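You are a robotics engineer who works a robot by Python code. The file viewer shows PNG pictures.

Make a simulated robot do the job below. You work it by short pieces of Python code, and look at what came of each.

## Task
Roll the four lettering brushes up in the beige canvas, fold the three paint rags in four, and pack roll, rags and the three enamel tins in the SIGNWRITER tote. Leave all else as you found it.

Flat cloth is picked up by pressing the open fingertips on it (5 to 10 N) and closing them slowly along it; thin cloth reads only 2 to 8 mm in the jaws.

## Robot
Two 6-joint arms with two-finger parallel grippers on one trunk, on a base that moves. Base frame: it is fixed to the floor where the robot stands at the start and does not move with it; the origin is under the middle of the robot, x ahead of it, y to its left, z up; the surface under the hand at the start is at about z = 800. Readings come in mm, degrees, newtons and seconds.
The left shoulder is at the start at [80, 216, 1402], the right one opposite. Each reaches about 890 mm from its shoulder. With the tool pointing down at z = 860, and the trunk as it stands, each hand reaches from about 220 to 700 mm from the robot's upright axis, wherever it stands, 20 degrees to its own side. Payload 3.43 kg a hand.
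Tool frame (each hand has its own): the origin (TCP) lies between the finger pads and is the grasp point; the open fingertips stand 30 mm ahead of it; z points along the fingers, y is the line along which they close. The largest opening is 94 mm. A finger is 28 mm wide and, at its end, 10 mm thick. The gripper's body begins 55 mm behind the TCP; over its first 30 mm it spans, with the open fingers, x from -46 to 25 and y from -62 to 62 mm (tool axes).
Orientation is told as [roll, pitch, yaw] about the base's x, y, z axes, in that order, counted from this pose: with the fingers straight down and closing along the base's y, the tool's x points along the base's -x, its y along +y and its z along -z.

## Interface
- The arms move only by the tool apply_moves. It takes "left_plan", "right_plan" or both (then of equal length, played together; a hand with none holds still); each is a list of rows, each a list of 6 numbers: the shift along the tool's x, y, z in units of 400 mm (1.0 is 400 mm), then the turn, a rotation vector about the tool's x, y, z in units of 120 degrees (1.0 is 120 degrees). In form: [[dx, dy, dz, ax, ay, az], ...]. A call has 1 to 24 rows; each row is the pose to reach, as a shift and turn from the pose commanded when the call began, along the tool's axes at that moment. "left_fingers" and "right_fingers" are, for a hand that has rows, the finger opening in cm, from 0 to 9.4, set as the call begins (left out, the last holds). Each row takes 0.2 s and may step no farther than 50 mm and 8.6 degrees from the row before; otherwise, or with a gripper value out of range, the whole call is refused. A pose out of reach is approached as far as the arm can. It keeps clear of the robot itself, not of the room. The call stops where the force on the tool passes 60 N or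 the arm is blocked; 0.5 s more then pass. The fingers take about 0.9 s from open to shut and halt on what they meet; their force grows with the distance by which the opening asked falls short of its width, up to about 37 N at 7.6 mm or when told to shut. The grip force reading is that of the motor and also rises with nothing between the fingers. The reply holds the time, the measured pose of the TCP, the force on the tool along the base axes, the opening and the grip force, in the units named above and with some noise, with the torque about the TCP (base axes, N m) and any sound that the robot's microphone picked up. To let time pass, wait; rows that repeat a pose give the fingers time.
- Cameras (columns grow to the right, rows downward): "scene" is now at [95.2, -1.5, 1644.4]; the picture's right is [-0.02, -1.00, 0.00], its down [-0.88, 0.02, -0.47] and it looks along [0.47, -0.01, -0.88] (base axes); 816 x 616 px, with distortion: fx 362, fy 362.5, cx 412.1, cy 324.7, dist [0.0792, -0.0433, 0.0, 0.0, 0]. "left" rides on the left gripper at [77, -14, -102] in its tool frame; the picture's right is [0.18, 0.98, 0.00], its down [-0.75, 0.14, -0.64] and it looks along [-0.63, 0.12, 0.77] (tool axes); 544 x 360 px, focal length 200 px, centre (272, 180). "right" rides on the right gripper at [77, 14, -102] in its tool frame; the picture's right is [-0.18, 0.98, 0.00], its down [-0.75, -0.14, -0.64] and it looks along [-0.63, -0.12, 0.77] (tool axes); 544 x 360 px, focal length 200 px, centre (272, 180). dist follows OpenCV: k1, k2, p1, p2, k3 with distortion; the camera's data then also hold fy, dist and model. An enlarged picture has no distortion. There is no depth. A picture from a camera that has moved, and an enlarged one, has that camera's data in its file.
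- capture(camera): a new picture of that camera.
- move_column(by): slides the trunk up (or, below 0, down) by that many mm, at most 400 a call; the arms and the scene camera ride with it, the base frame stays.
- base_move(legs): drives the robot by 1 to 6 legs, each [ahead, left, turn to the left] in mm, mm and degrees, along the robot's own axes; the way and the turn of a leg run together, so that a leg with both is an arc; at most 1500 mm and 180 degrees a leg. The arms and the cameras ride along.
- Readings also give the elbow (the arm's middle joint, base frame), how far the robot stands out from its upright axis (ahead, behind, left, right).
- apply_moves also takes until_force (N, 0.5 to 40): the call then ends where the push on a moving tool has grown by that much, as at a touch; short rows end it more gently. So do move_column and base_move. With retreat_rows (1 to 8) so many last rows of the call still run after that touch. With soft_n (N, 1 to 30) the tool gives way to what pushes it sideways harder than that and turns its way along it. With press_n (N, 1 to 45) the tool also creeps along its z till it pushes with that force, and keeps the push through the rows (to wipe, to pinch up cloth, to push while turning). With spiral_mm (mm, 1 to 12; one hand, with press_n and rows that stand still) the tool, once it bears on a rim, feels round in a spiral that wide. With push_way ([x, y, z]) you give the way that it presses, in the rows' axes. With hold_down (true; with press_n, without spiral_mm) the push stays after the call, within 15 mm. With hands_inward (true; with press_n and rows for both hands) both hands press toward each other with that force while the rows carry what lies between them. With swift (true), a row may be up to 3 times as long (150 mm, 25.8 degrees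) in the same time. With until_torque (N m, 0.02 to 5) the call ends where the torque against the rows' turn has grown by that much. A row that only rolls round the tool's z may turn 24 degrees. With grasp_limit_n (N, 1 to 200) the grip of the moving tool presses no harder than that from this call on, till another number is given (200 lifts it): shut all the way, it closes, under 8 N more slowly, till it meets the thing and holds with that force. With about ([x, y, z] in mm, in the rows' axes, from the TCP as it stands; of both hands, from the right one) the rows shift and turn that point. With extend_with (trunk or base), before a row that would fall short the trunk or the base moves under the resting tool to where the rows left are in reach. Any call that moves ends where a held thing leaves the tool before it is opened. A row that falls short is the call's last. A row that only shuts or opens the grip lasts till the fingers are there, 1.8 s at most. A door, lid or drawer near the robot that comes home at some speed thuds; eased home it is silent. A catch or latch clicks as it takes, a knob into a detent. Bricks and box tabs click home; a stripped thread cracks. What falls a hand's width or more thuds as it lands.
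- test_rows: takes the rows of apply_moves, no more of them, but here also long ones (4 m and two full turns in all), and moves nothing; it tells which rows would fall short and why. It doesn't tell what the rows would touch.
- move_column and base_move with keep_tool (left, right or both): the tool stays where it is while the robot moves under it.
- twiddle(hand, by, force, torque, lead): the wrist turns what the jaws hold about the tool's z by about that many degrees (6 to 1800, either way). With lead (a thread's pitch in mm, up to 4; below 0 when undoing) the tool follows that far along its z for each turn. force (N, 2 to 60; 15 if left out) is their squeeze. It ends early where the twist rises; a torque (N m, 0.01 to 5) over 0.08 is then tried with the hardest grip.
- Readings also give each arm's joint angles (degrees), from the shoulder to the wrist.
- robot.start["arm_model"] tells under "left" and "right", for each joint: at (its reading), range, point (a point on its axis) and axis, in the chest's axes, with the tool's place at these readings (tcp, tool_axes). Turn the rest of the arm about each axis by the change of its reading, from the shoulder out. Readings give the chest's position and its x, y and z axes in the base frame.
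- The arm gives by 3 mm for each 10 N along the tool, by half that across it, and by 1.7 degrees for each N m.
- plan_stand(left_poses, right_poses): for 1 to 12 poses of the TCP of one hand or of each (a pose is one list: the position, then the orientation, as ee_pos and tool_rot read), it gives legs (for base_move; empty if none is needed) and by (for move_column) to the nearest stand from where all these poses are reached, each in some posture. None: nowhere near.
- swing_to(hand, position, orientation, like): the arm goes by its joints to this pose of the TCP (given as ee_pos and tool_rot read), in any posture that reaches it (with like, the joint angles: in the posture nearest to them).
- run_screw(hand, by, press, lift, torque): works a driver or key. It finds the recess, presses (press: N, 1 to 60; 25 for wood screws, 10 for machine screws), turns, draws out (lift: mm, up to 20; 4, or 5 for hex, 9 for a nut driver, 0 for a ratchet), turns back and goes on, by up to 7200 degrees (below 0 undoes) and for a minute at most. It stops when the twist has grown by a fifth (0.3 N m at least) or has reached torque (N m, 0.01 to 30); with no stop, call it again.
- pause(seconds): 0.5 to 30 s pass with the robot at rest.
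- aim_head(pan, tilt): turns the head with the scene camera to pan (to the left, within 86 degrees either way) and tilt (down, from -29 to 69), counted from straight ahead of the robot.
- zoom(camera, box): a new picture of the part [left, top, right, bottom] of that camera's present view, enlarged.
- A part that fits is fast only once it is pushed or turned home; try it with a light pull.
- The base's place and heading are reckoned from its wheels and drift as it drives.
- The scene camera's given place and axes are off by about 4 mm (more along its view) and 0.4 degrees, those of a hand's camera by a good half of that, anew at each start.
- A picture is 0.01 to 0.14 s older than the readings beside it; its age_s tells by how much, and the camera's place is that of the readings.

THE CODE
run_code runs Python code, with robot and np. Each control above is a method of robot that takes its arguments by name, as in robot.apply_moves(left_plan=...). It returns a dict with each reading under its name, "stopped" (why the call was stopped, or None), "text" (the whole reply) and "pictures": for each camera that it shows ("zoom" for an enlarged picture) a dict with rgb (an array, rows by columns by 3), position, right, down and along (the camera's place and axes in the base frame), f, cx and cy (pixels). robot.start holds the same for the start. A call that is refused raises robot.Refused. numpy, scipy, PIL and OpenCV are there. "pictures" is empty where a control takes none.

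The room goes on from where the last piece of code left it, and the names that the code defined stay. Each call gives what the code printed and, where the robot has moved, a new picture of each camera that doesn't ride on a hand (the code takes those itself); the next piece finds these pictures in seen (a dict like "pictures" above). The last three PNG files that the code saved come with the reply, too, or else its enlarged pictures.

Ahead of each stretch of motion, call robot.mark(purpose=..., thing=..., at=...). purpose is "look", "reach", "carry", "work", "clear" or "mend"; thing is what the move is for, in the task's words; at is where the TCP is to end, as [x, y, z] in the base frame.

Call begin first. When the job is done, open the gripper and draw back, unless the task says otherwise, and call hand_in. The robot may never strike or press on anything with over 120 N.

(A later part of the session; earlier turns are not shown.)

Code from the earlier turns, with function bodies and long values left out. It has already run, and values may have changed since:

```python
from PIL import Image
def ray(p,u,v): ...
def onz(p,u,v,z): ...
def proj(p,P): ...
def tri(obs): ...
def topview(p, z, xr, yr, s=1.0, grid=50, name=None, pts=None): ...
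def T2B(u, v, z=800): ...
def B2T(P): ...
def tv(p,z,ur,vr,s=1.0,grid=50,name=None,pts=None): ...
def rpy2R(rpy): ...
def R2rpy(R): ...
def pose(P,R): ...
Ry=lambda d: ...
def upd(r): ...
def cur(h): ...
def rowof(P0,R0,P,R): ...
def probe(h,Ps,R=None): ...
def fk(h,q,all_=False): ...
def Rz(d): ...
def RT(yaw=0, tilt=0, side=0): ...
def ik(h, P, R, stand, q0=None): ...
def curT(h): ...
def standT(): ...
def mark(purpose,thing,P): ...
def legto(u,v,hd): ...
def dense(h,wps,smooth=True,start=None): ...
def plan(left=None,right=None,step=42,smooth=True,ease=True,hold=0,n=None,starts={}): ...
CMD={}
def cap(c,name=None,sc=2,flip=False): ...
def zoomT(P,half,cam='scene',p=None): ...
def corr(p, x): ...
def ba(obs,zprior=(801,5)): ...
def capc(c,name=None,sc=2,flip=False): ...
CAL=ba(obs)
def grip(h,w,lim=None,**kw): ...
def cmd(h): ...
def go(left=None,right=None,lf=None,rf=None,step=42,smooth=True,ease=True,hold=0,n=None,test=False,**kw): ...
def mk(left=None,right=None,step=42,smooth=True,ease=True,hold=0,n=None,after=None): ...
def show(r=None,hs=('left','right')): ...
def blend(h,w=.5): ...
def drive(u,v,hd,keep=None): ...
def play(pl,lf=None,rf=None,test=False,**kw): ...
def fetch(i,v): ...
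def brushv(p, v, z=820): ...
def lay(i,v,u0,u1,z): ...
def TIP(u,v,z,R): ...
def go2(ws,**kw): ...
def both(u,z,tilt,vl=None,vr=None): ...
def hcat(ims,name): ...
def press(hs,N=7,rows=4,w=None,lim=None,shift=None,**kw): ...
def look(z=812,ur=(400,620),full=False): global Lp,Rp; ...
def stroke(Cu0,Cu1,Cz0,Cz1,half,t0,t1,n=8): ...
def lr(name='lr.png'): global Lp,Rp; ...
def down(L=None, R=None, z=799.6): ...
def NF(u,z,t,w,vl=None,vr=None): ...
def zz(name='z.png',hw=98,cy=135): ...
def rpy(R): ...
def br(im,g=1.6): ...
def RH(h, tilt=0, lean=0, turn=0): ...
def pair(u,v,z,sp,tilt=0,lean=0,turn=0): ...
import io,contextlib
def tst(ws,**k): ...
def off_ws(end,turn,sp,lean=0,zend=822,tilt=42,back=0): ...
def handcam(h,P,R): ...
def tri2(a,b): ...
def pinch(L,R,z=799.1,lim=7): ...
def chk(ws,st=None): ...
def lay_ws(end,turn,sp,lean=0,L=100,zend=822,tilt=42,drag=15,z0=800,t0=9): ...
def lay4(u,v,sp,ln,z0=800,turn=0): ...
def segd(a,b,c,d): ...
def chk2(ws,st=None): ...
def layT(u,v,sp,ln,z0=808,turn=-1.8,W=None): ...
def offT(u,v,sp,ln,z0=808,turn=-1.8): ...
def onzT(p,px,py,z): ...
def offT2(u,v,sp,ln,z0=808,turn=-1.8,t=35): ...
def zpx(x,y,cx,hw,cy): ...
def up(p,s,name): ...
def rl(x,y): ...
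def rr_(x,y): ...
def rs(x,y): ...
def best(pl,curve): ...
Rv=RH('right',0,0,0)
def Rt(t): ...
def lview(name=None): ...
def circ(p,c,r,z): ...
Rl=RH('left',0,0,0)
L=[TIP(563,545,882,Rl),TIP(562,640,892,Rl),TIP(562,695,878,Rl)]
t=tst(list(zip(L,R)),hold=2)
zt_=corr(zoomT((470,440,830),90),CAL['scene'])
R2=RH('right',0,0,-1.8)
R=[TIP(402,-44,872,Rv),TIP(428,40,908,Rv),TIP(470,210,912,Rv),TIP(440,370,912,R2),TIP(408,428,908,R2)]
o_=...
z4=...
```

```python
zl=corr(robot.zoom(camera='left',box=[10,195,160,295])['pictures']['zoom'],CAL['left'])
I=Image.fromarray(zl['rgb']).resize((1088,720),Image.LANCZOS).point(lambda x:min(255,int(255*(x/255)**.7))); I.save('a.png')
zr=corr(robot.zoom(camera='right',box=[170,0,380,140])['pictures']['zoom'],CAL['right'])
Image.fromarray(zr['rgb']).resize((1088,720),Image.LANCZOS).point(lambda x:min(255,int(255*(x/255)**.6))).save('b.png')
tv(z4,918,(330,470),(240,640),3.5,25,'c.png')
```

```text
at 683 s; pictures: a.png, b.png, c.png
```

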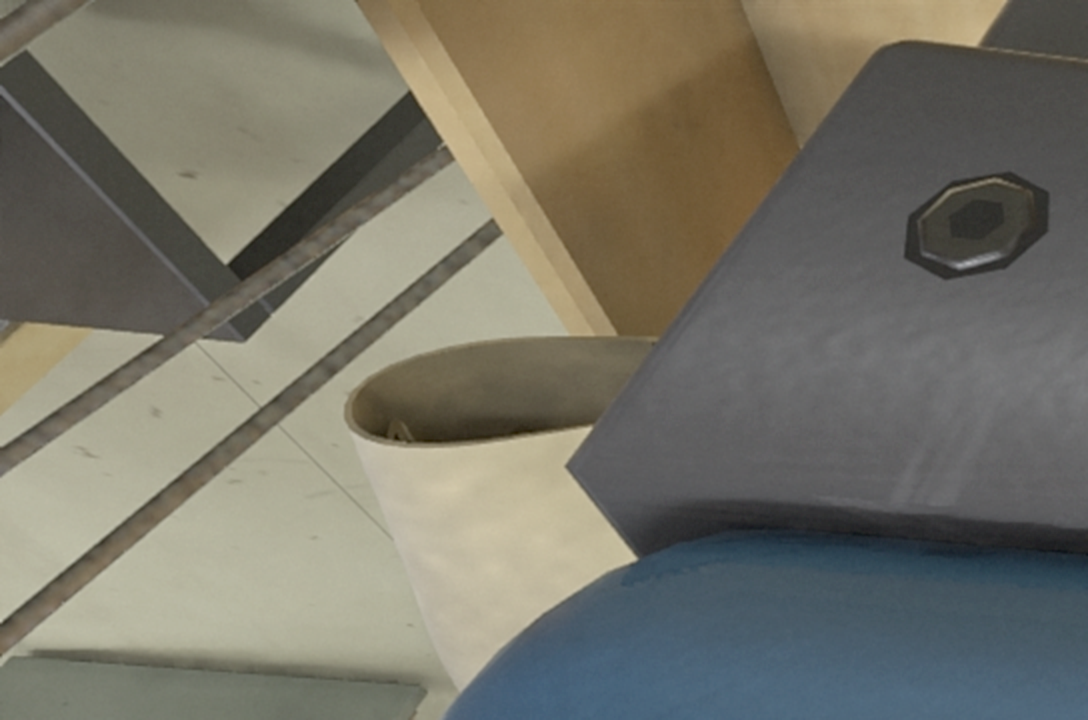

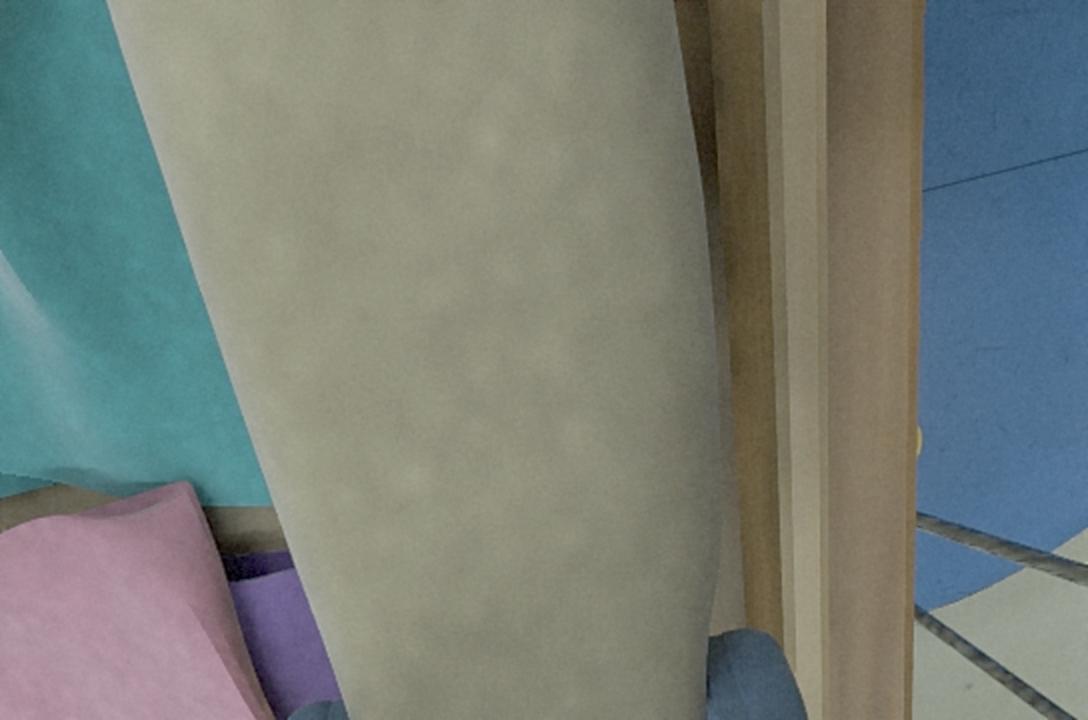

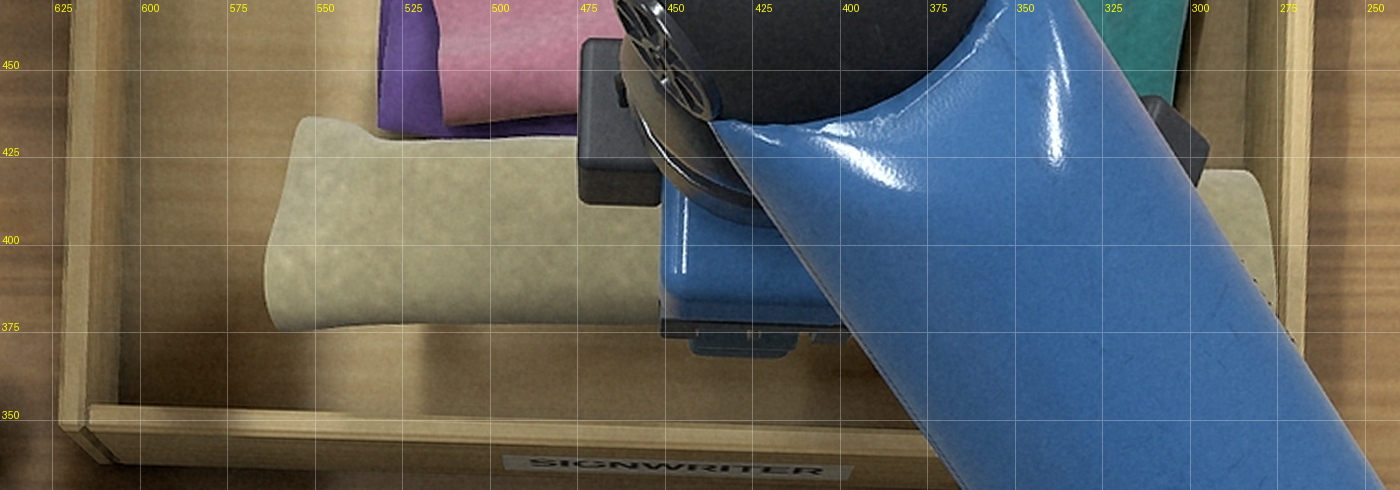

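```python
V=425
RA=[TIP(365,V,914,R2),TIP(326,V,906,R2),TIP(322,V,882,R2),TIP(346,V,869,R2),TIP(396,V,867,R2)]
RB=[TIP(402,V,856,R2),TIP(406,V,832,R2),TIP(408,V,815,R2)]
for w_ in RA+RB: print(ik('right',*w_,standT()))
with contextlib.redirect_stdout(io.StringIO()): o_=go(None,RA+RB,step=20,hold=2,test=True)
print(o_['text'][:400])
```

```text
(array([ -45.,  -15.,    0.,  127.,    0., -112.,  -43.]), 0.0)
(array([ -52.,  -20.,    0.,  129.,    0., -109.,  -36.]), 0.0)
(array([ -53.,  -21.,    0.,  126.,    0., -105.,  -35.]), 0.0)
(array([ -48.,  -19.,    0.,  122.,    0., -103.,  -40.]), 0.0)
(array([ -40.,  -13.,    0.,  117.,    0., -104.,  -48.]), 0.0)
(array([ -40.,  -12.,    0.,  114.,    0., -102.,  -49.]), 0.0)
(array([-39., -12.,   0., 109.,   0., -97., -49.]), 0.0)
(array([-39., -12.,   0., 106.,   0., -94., -49.]), 0.0)
every row is in reach
at 683 s; pictures: scene
```

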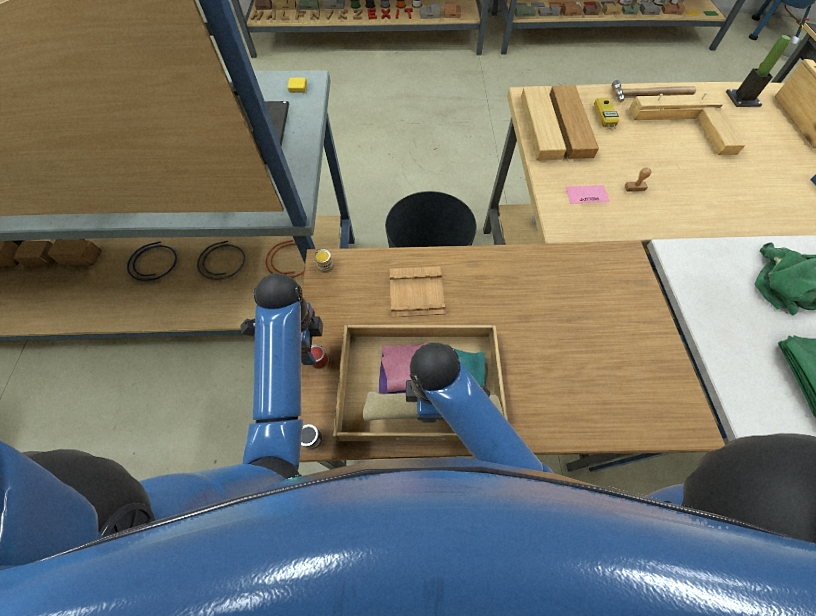

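```python
def Rr(t): return RH('right',t,0,-1.8)
RA=[TIP(388,V,928,Rr(3)),TIP(345,V,932,Rr(3)),TIP(320,V,920,Rr(1)),TIP(318,V,893,R2)]
with contextlib.redirect_stdout(io.StringIO()): o_=go(None,RA,step=16,hold=2,test=True)
print(o_['text'][:400])
if o_['text'].startswith('every'):
    go(None,RA,step=15); show(hs=('right',))
    zl=corr(robot.zoom(camera='left',box=[0,170,165,280])['pictures']['zoom'],CAL['left'])
    Image.fromarray(zl['rgb']).resize((1088,720),Image.LANCZOS).point(lambda x:min(255,int(255*(x/255)**.7))).save('a.png'); lr('b.png')
```

```text
every row is in reach
right T [317.9 425.5 922.8] z [-0. -0. -1.] y [-1.    0.03  0.  ] F [-0.3 -0.1 -0.6] w 44.9 g 6.9 q [-54.9, -21.1, 0.0, 127.6, -0.1, -106.7, -33.5]
t 685.6 stand [ 109.   464.1    0.  1424.6]
['stops so far: 1']
at 686 s; pictures: scene, a.png, b.png
```

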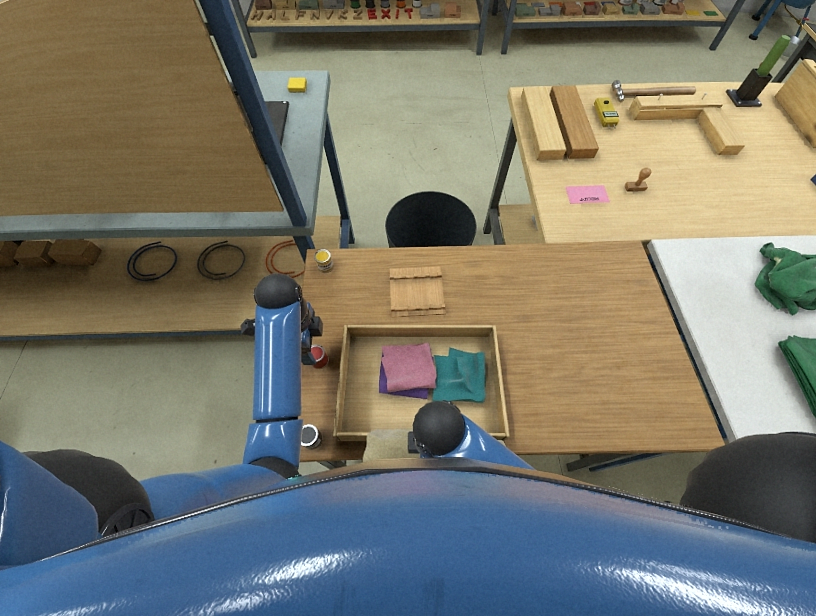

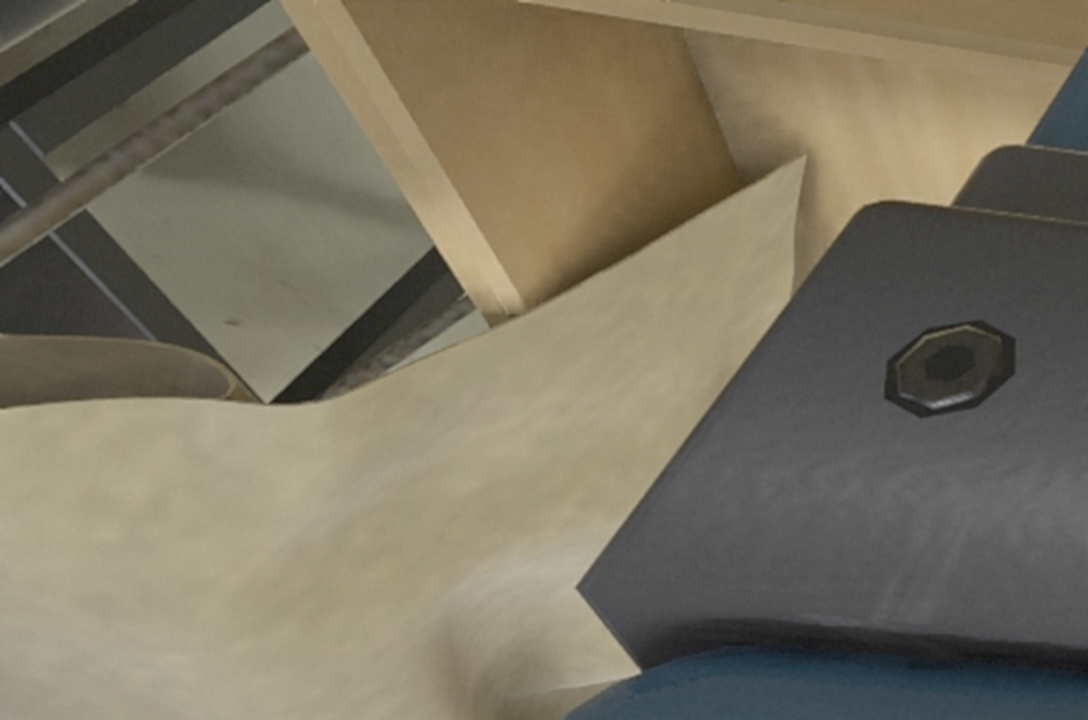

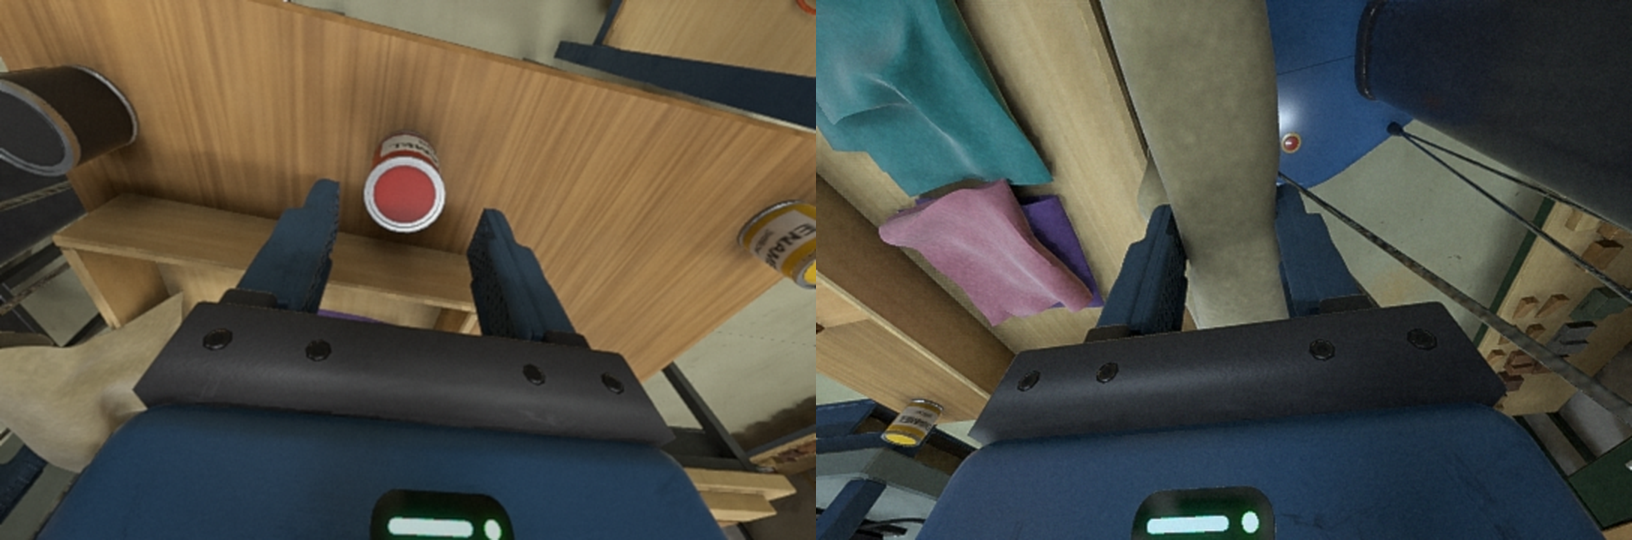

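```python
def onv(p,x,y,v):
    o,d=ray(p,x,y); o=B2T(o); d=B2T(d); return o+d*(v-o[1])/d[1]
for q in [(806,155),(520,315),(330,402),(240,400),(0,408),(0,335),(150,338)]:
    print(q,[onv(zl,q[0]/2,q[1]/2,v).round().tolist() for v in (545,560,575)])
z4=corr(zoomT((360,440,870),70),CAL['scene']); Image.fromarray(z4['rgb']).resize((1224,918),Image.LANCZOS).save('a.png')
zr=corr(robot.zoom(camera='right',box=[150,0,390,160])['pictures']['zoom'],CAL['right'])
Image.fromarray(zr['rgb']).resize((1088,720),Image.LANCZOS).point(lambda x:min(255,int(255*(x/255)**.6))).save('b.png')
```

```text
(806, 155) [[386.0, 545.0, 814.0], [396.0, 560.0, 827.0], [407.0, 575.0, 840.0]]
(520, 315) [[362.0, 545.0, 860.0], [374.0, 560.0, 870.0], [387.0, 575.0, 880.0]]
(330, 402) [[347.0, 545.0, 880.0], [361.0, 560.0, 889.0], [374.0, 575.0, 897.0]]
(240, 400) [[335.0, 545.0, 881.0], [349.0, 560.0, 890.0], [363.0, 575.0, 898.0]]
(0, 408) [[306.0, 545.0, 887.0], [322.0, 560.0, 895.0], [338.0, 575.0, 903.0]]
(0, 335) [[295.0, 545.0, 874.0], [311.0, 560.0, 883.0], [328.0, 575.0, 892.0]]
(150, 338) [[314.0, 545.0, 872.0], [330.0, 560.0, 881.0], [345.0, 575.0, 890.0]]
at 687 s; pictures: a.png, b.png
```

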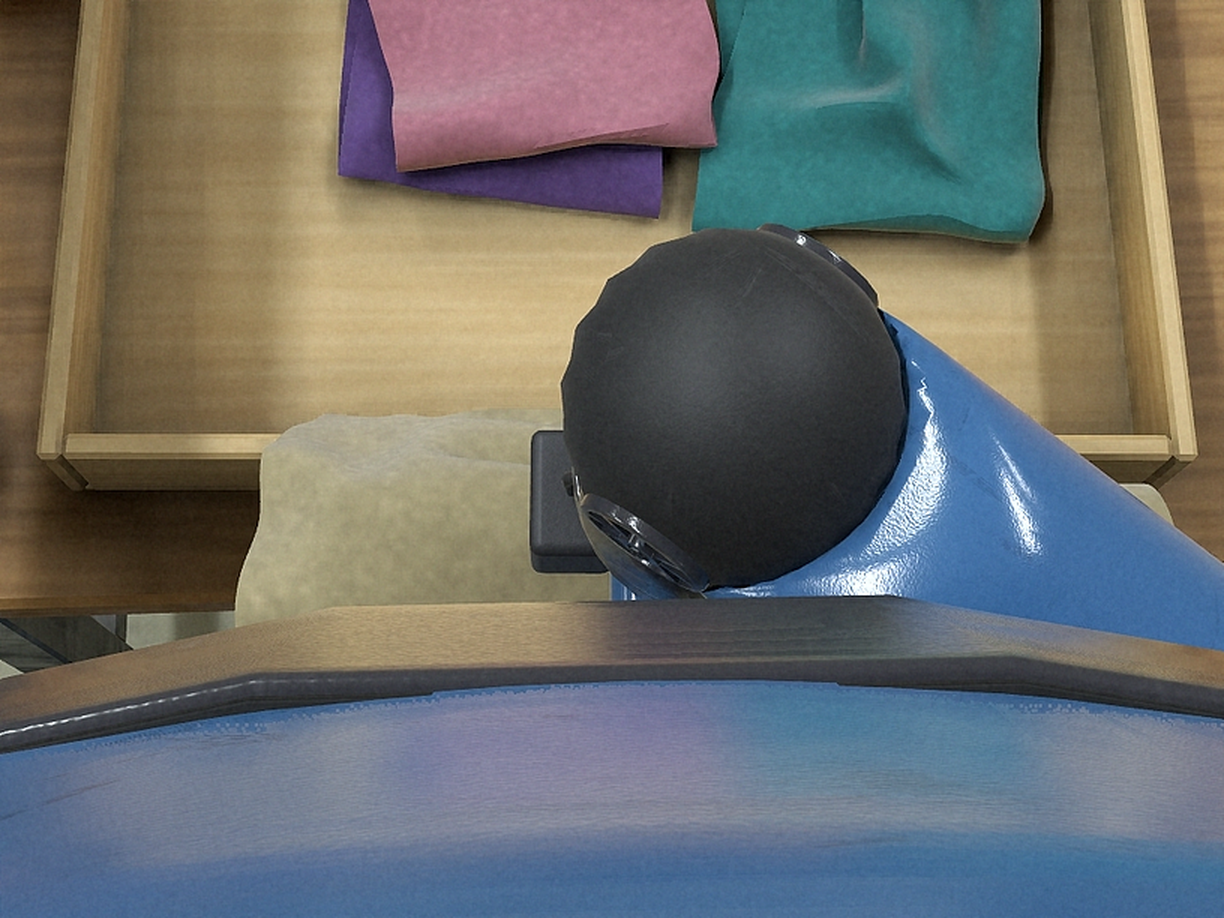

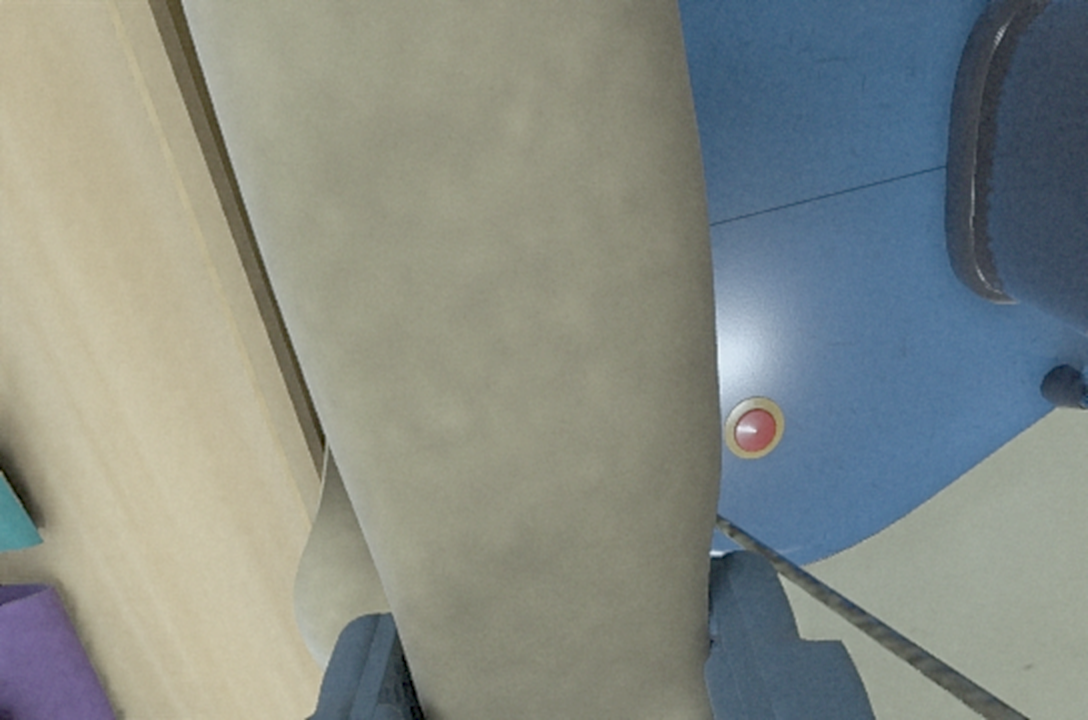

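```python
RA=[TIP(320,V,935,Rr(2)),TIP(326,V,972,Rr(7))]
for w_ in RA: print(ik('right',*w_,standT()))
with contextlib.redirect_stdout(io.StringIO()): o_=go(None,RA,step=16,hold=2,test=True)
print(o_['text'][:400])
if o_['text'].startswith('every'):
    mark('mend','brush roll',RA[-1][0])
    go(None,RA,step=14); show(hs=('right',))
    zl=corr(robot.zoom(camera='left',box=[0,170,210,310])['pictures']['zoom'],CAL['left'])
    Image.fromarray(zl['rgb']).resize((1088,720),Image.LANCZOS).point(lambda x:min(255,int(255*(x/255)**.7))).save('a.png'); lr('b.png')
```

```text
(array([ -55.,  -20.,    0.,  134.,   -2., -113.,  -34.]), 0.0)
(array([ -58.,  -20.,    0.,  141.,   -7., -115.,  -33.]), 7.9)
right hand would fall short: row 5, 6, 7, 8 (row 5: joint 5 at its end (1 is at the shoulder); short by 10.0 mm and 1.0 degrees; the last pose is in reach with the trunk moved by 50.0 mm; with extend_with the robot looks for a place from which the rows are in reach)
at 687 s; pictures: scene
```

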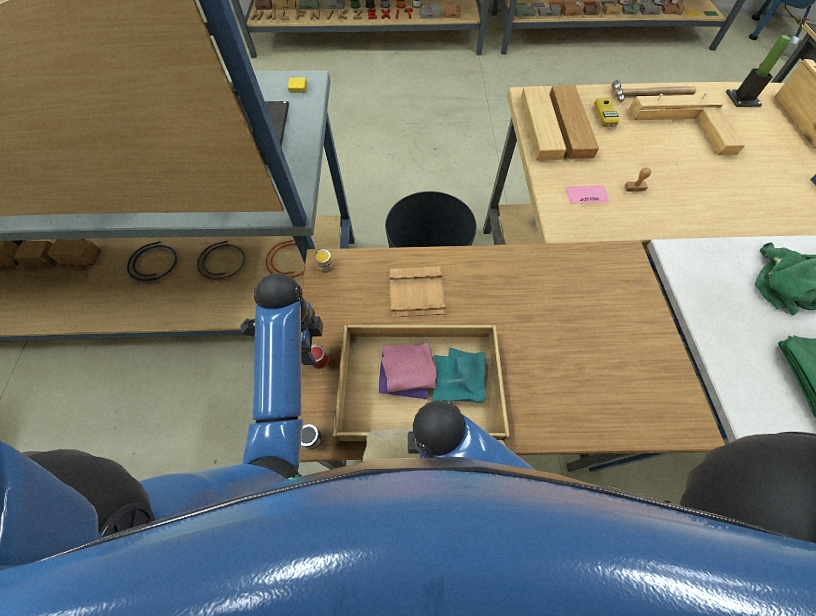

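```python
mark('mend','brush roll',(318,425,1000))
r=upd(robot.move_column(by=78)); CMD.clear(); show(hs=('right',))
zl=corr(robot.zoom(camera='left',box=[0,170,210,310])['pictures']['zoom'],CAL['left'])
Image.fromarray(zl['rgb']).resize((1088,720),Image.LANCZOS).point(lambda x:min(255,int(255*(x/255)**.7))).save('a.png'); lr('b.png')
```

```text
right T [ 317.7  425.4 1000. ] z [-0. -0. -1.] y [-1.    0.03  0.  ] F [-0.9 -1.1 -0.9] w 44.9 g 7.2 q [-54.9, -21.2, 0.0, 127.5, -0.1, -106.5, -33.5]
t 688.1 stand [ 109.   464.1    0.  1502.4]
['stops so far: 1']
at 689 s; pictures: scene, a.png, b.png
```

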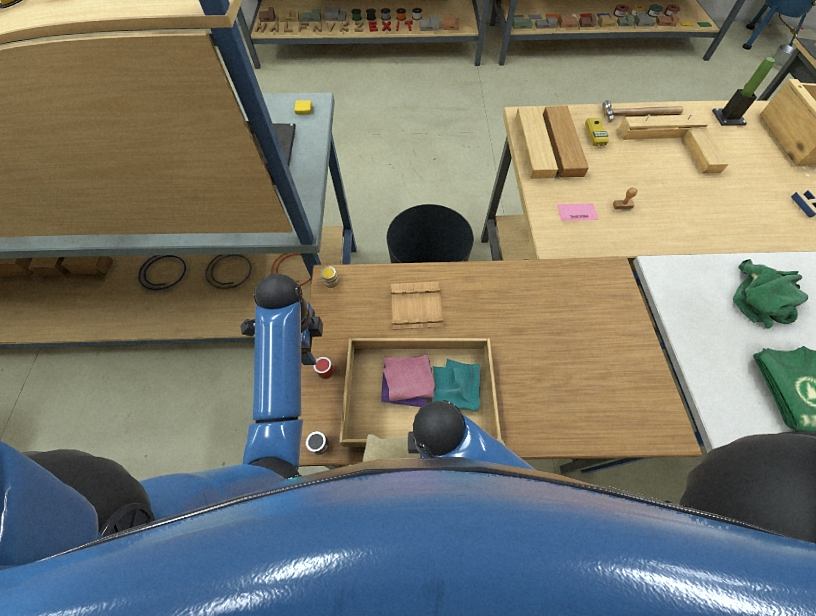

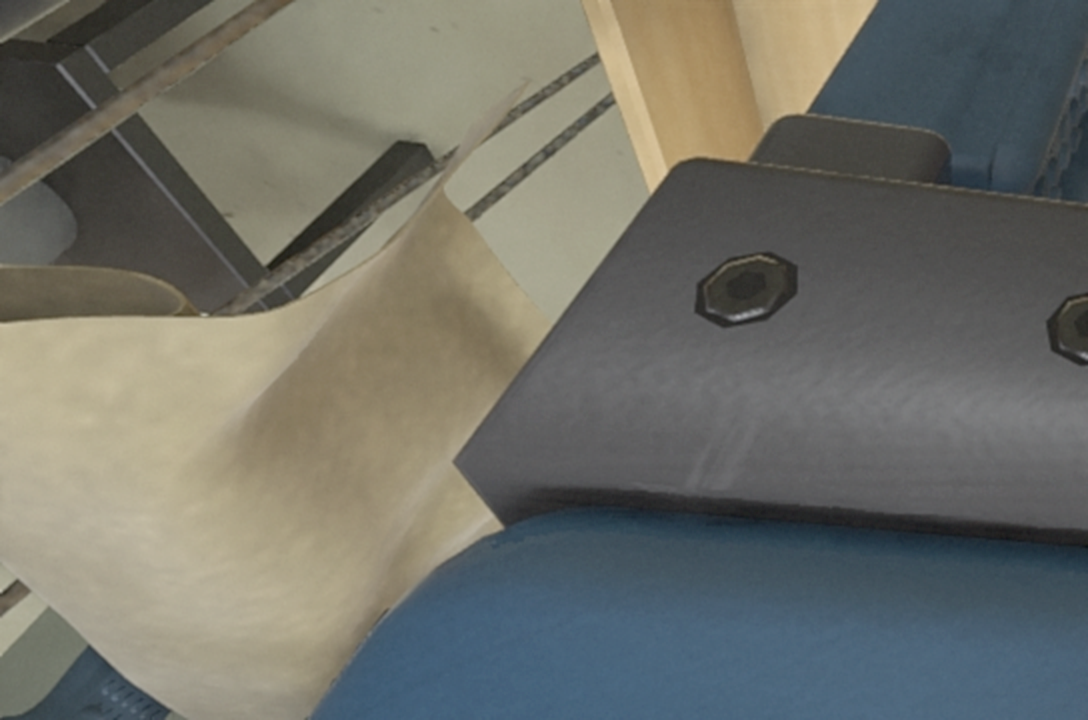

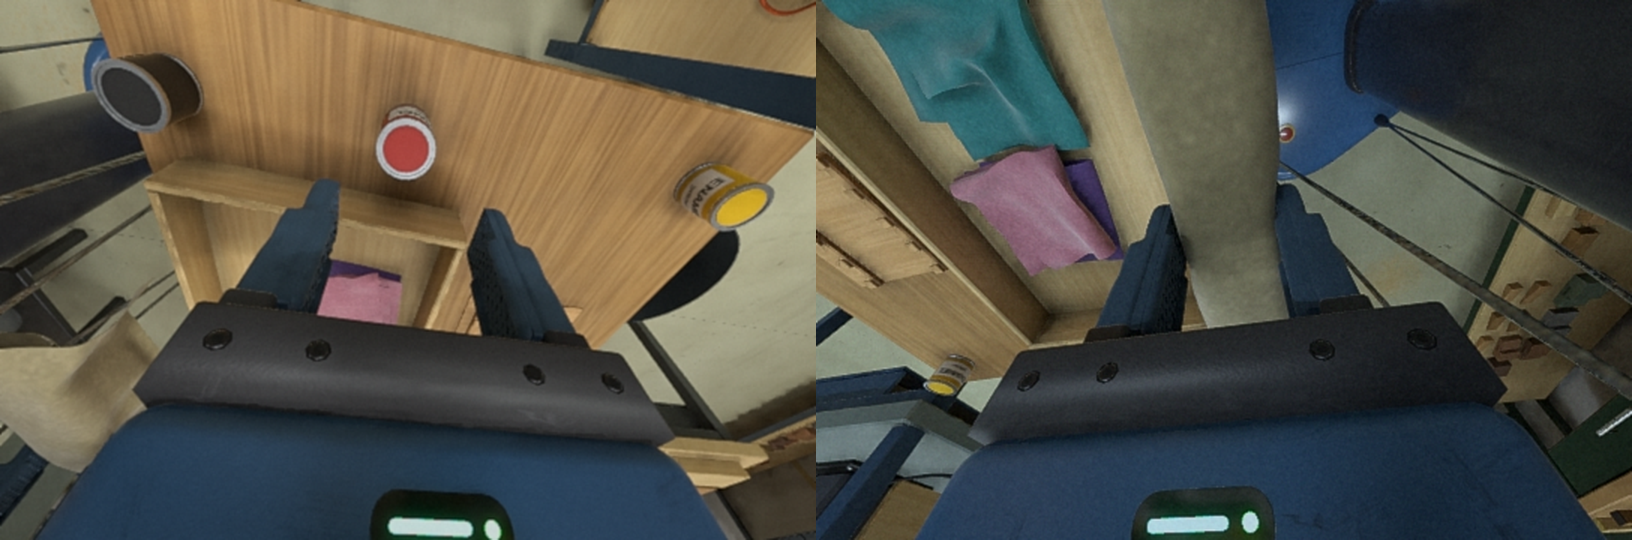

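```python
for q in [(528,78),(445,190),(300,298),(545,315)]:
    print(q,[onv(zl,q[0]/2,q[1]/2,v).round().tolist() for v in (500,520,540,560)])
z4=corr(zoomT((350,480,930),45),CAL['scene']); Image.fromarray(z4['rgb']).resize((1224,918),Image.LANCZOS).save('a.png')
RA=[TIP(300,V,950,R2),TIP(298,V,905,R2),TIP(312,V,880,R2),TIP(346,V,871,R2),TIP(396,V,869,R2)]
for w_ in RA+RB: print(ik('right',*w_,standT()))
with contextlib.redirect_stdout(io.StringIO()): o_=go(None,RA+RB,step=20,hold=2,test=True)
print(o_['text'][:400])
```

```text
(528, 78) [[315.0, 500.0, 840.0], [332.0, 520.0, 858.0], [349.0, 540.0, 876.0], [366.0, 560.0, 894.0]]
(445, 190) [[321.0, 500.0, 887.0], [337.0, 520.0, 901.0], [354.0, 540.0, 916.0], [371.0, 560.0, 931.0]]
(300, 298) [[312.0, 500.0, 925.0], [329.0, 520.0, 937.0], [346.0, 540.0, 949.0], [364.0, 560.0, 961.0]]
(545, 315) [[368.0, 500.0, 923.0], [382.0, 520.0, 935.0], [395.0, 540.0, 947.0], [408.0, 560.0, 959.0]]
(array([ -58.,  -23.,    0.,  125.,    0., -102.,  -30.]), 0.0)
(array([-58., -24.,   0., 117.,   0., -94., -30.]), 0.0)
(array([-55., -22.,   0., 112.,   0., -90., -33.]), 0.0)
(array([-48., -19.,   0., 108.,   0., -89., -40.]), 0.0)
(array([-40., -13.,   0., 103.,   0., -90., -48.]), 0.0)
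(array([-40., -12.,   0., 100.,   0., -88., -49.]), 0.0)
(array([-39., -11.,   0.,  94.,   0., -84., -49.]), 0.0)
(array([-39., -10.,   0.,  90.,   0., -80., -49.]), 0.0)
every row is in reach
at 689 s; pictures: scene, a.png
```

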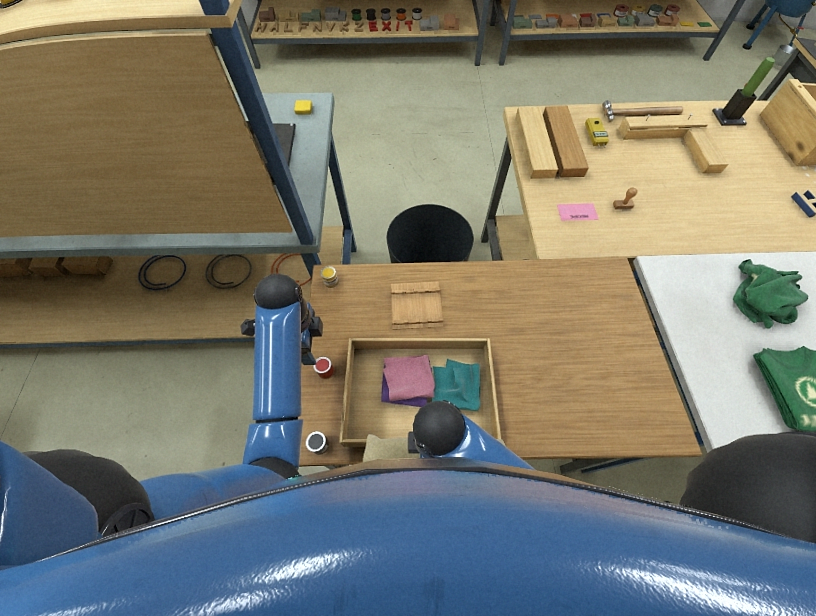

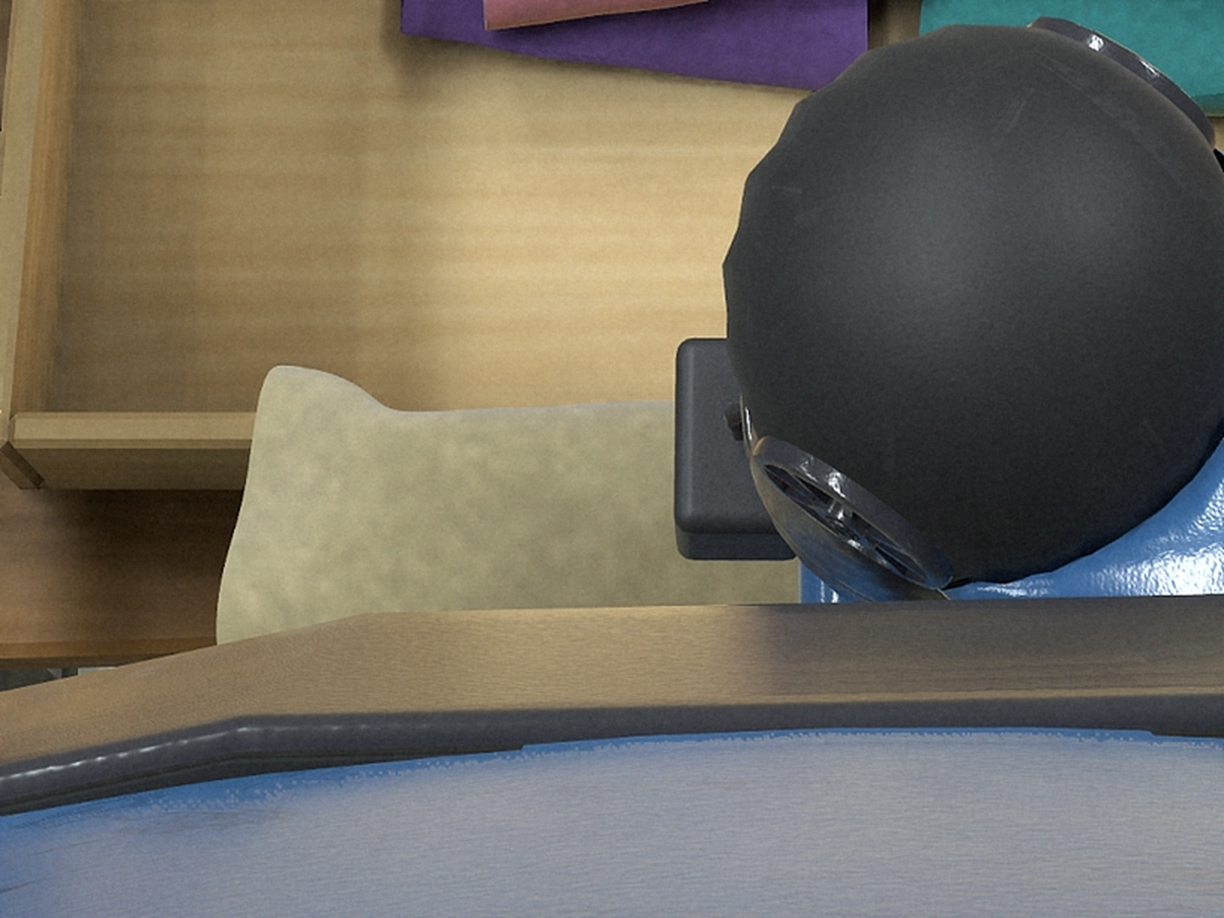

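```python
mark('carry','brush roll',(408,425,840))
RA=[TIP(302,V,955,R2),TIP(301,V,925,R2),TIP(318,V,897,R2),TIP(350,V,876,R2),TIP(384,V,871,R2),TIP(399,V,868,R2)]
go(None,RA,step=14); show(hs=('right',))
zl=corr(robot.zoom(camera='left',box=[20,130,230,270])['pictures']['zoom'],CAL['left'])
Image.fromarray(zl['rgb']).resize((1088,720),Image.LANCZOS).point(lambda x:min(255,int(255*(x/255)**.7))).save('a.png'); lr('b.png')
z4=corr(zoomT((400,440,860),68),CAL['scene']); Image.fromarray(z4['rgb']).resize((1224,918),Image.LANCZOS).save('c.png')
```

```text
right T [399.9 425.3 898.8] z [-0.    0.01 -1.  ] y [-1.    0.03  0.  ] F [-1.6 -0.9 -2.5] w 44.9 g 6.6 q [-40.5, -12.7, 0.0, 102.8, 0.3, -89.9, -47.9]
t 691.8 stand [ 109.   464.1    0.  1502.5]
['stops so far: 1']
at 692 s; pictures: scene, a.png, b.png, c.png
```

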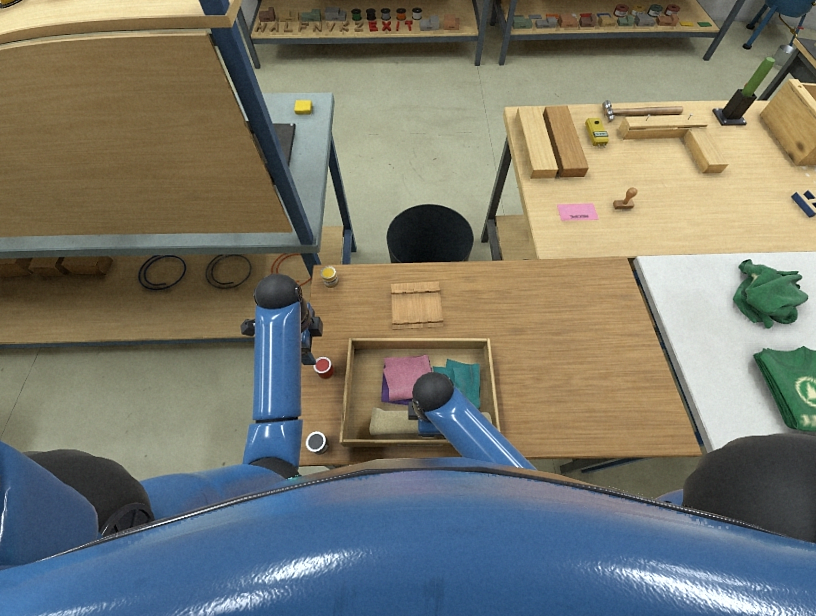

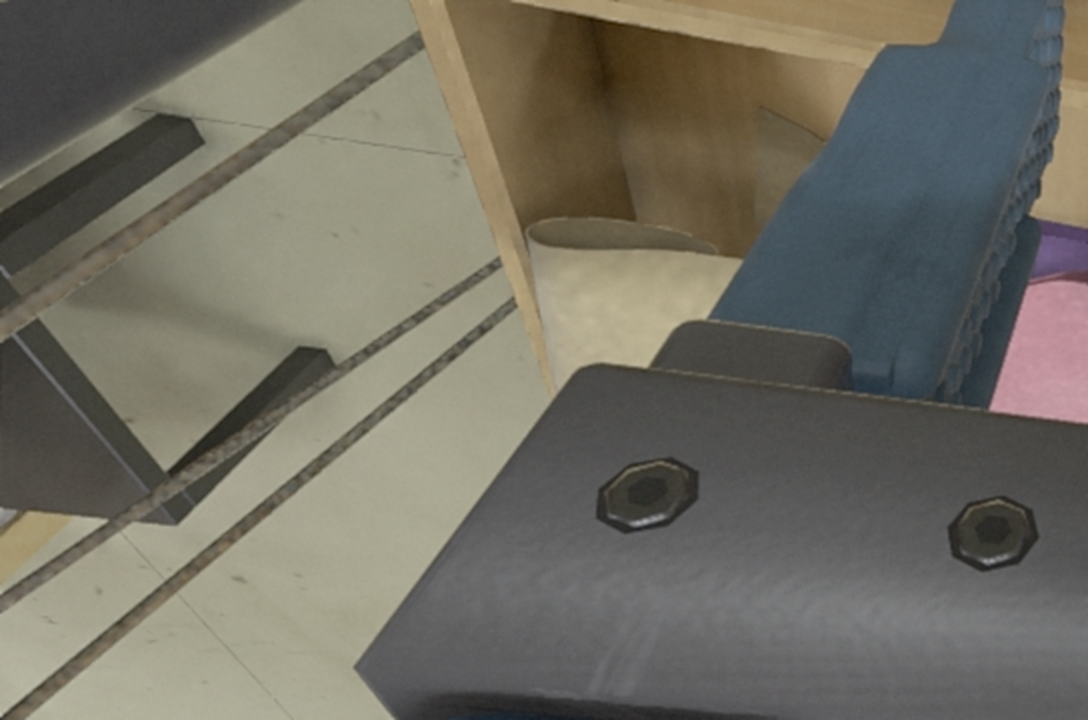

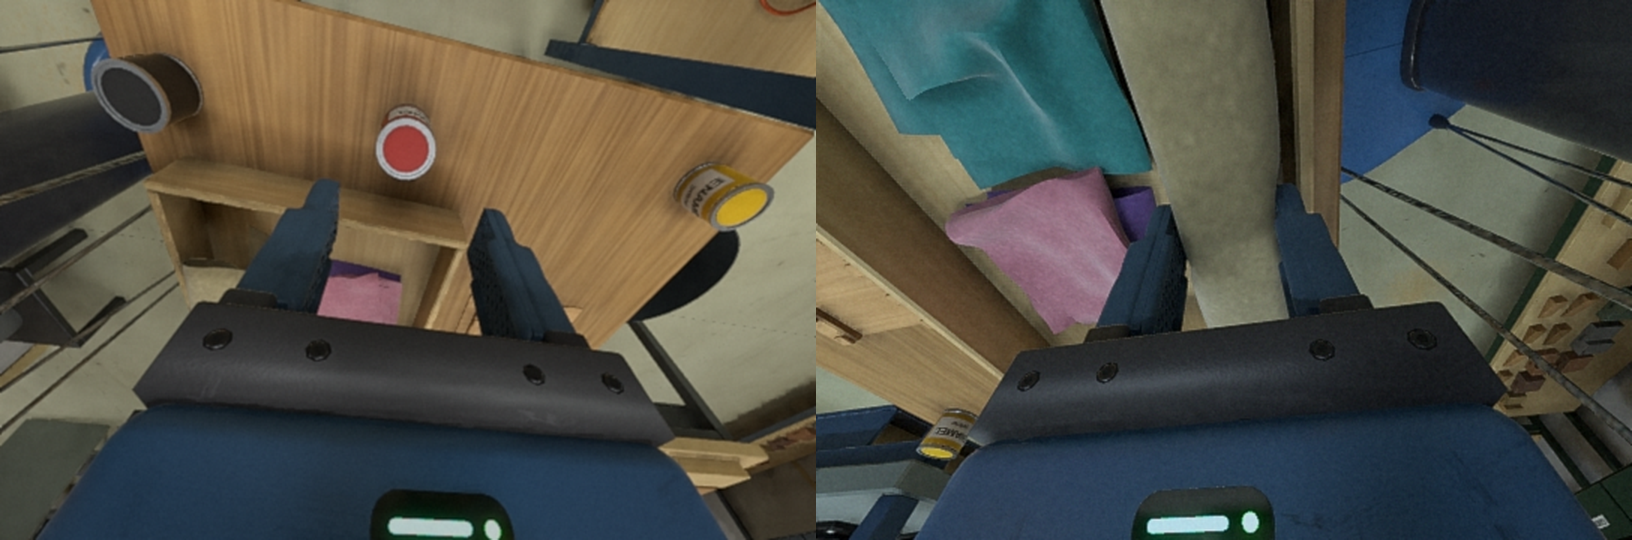

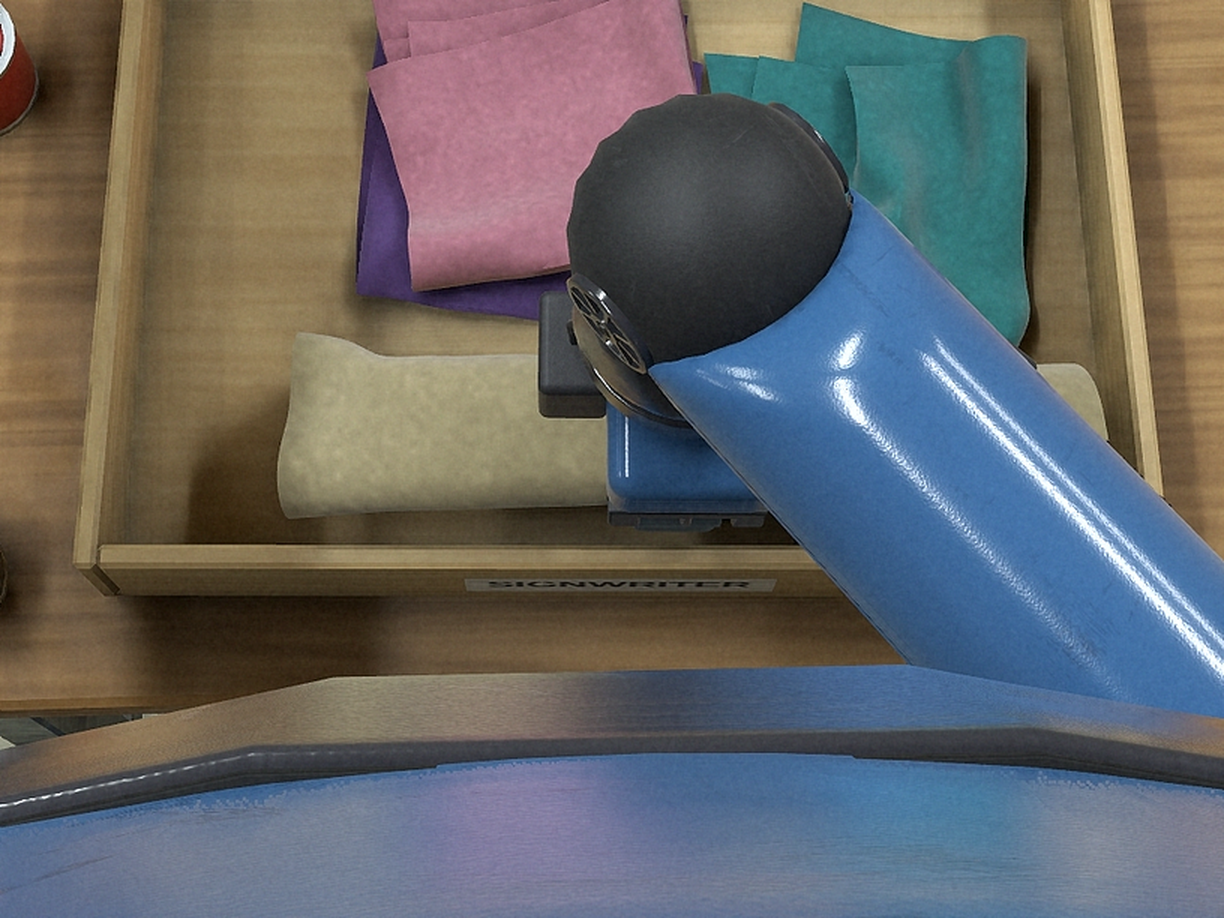

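```python
print(B2T(onz(zl,380,52.5,809)).round())
go(None,[TIP(404,V,857,R2),TIP(409,V,836,R2)],step=7); show(hs=('right',))
zl=corr(robot.zoom(camera='left',box=[60,140,225,250])['pictures']['zoom'],CAL['left'])
Image.fromarray(zl['rgb']).resize((1088,720),Image.LANCZOS).point(lambda x:min(255,int(255*(x/255)**.7))).save('a.png'); lr('b.png')
z4=corr(zoomT((400,440,840),68),CAL['scene']); Image.fromarray(z4['rgb']).resize((1224,918),Image.LANCZOS).save('c.png')
```

```text
[414. 568. 809.]
right T [409.  424.9 866. ] z [-0.    0.01 -1.  ] y [-1.    0.03  0.  ] F [-1.2 -0.9 -1. ] w 44.9 g 7.0 q [-39.2, -10.8, 0.0, 95.1, 0.2, -84.2, -49.2]
t 693.9 stand [ 109.   464.1    0.  1502.5]
['stops so far: 1']
at 694 s; pictures: scene, a.png, b.png, c.png
```

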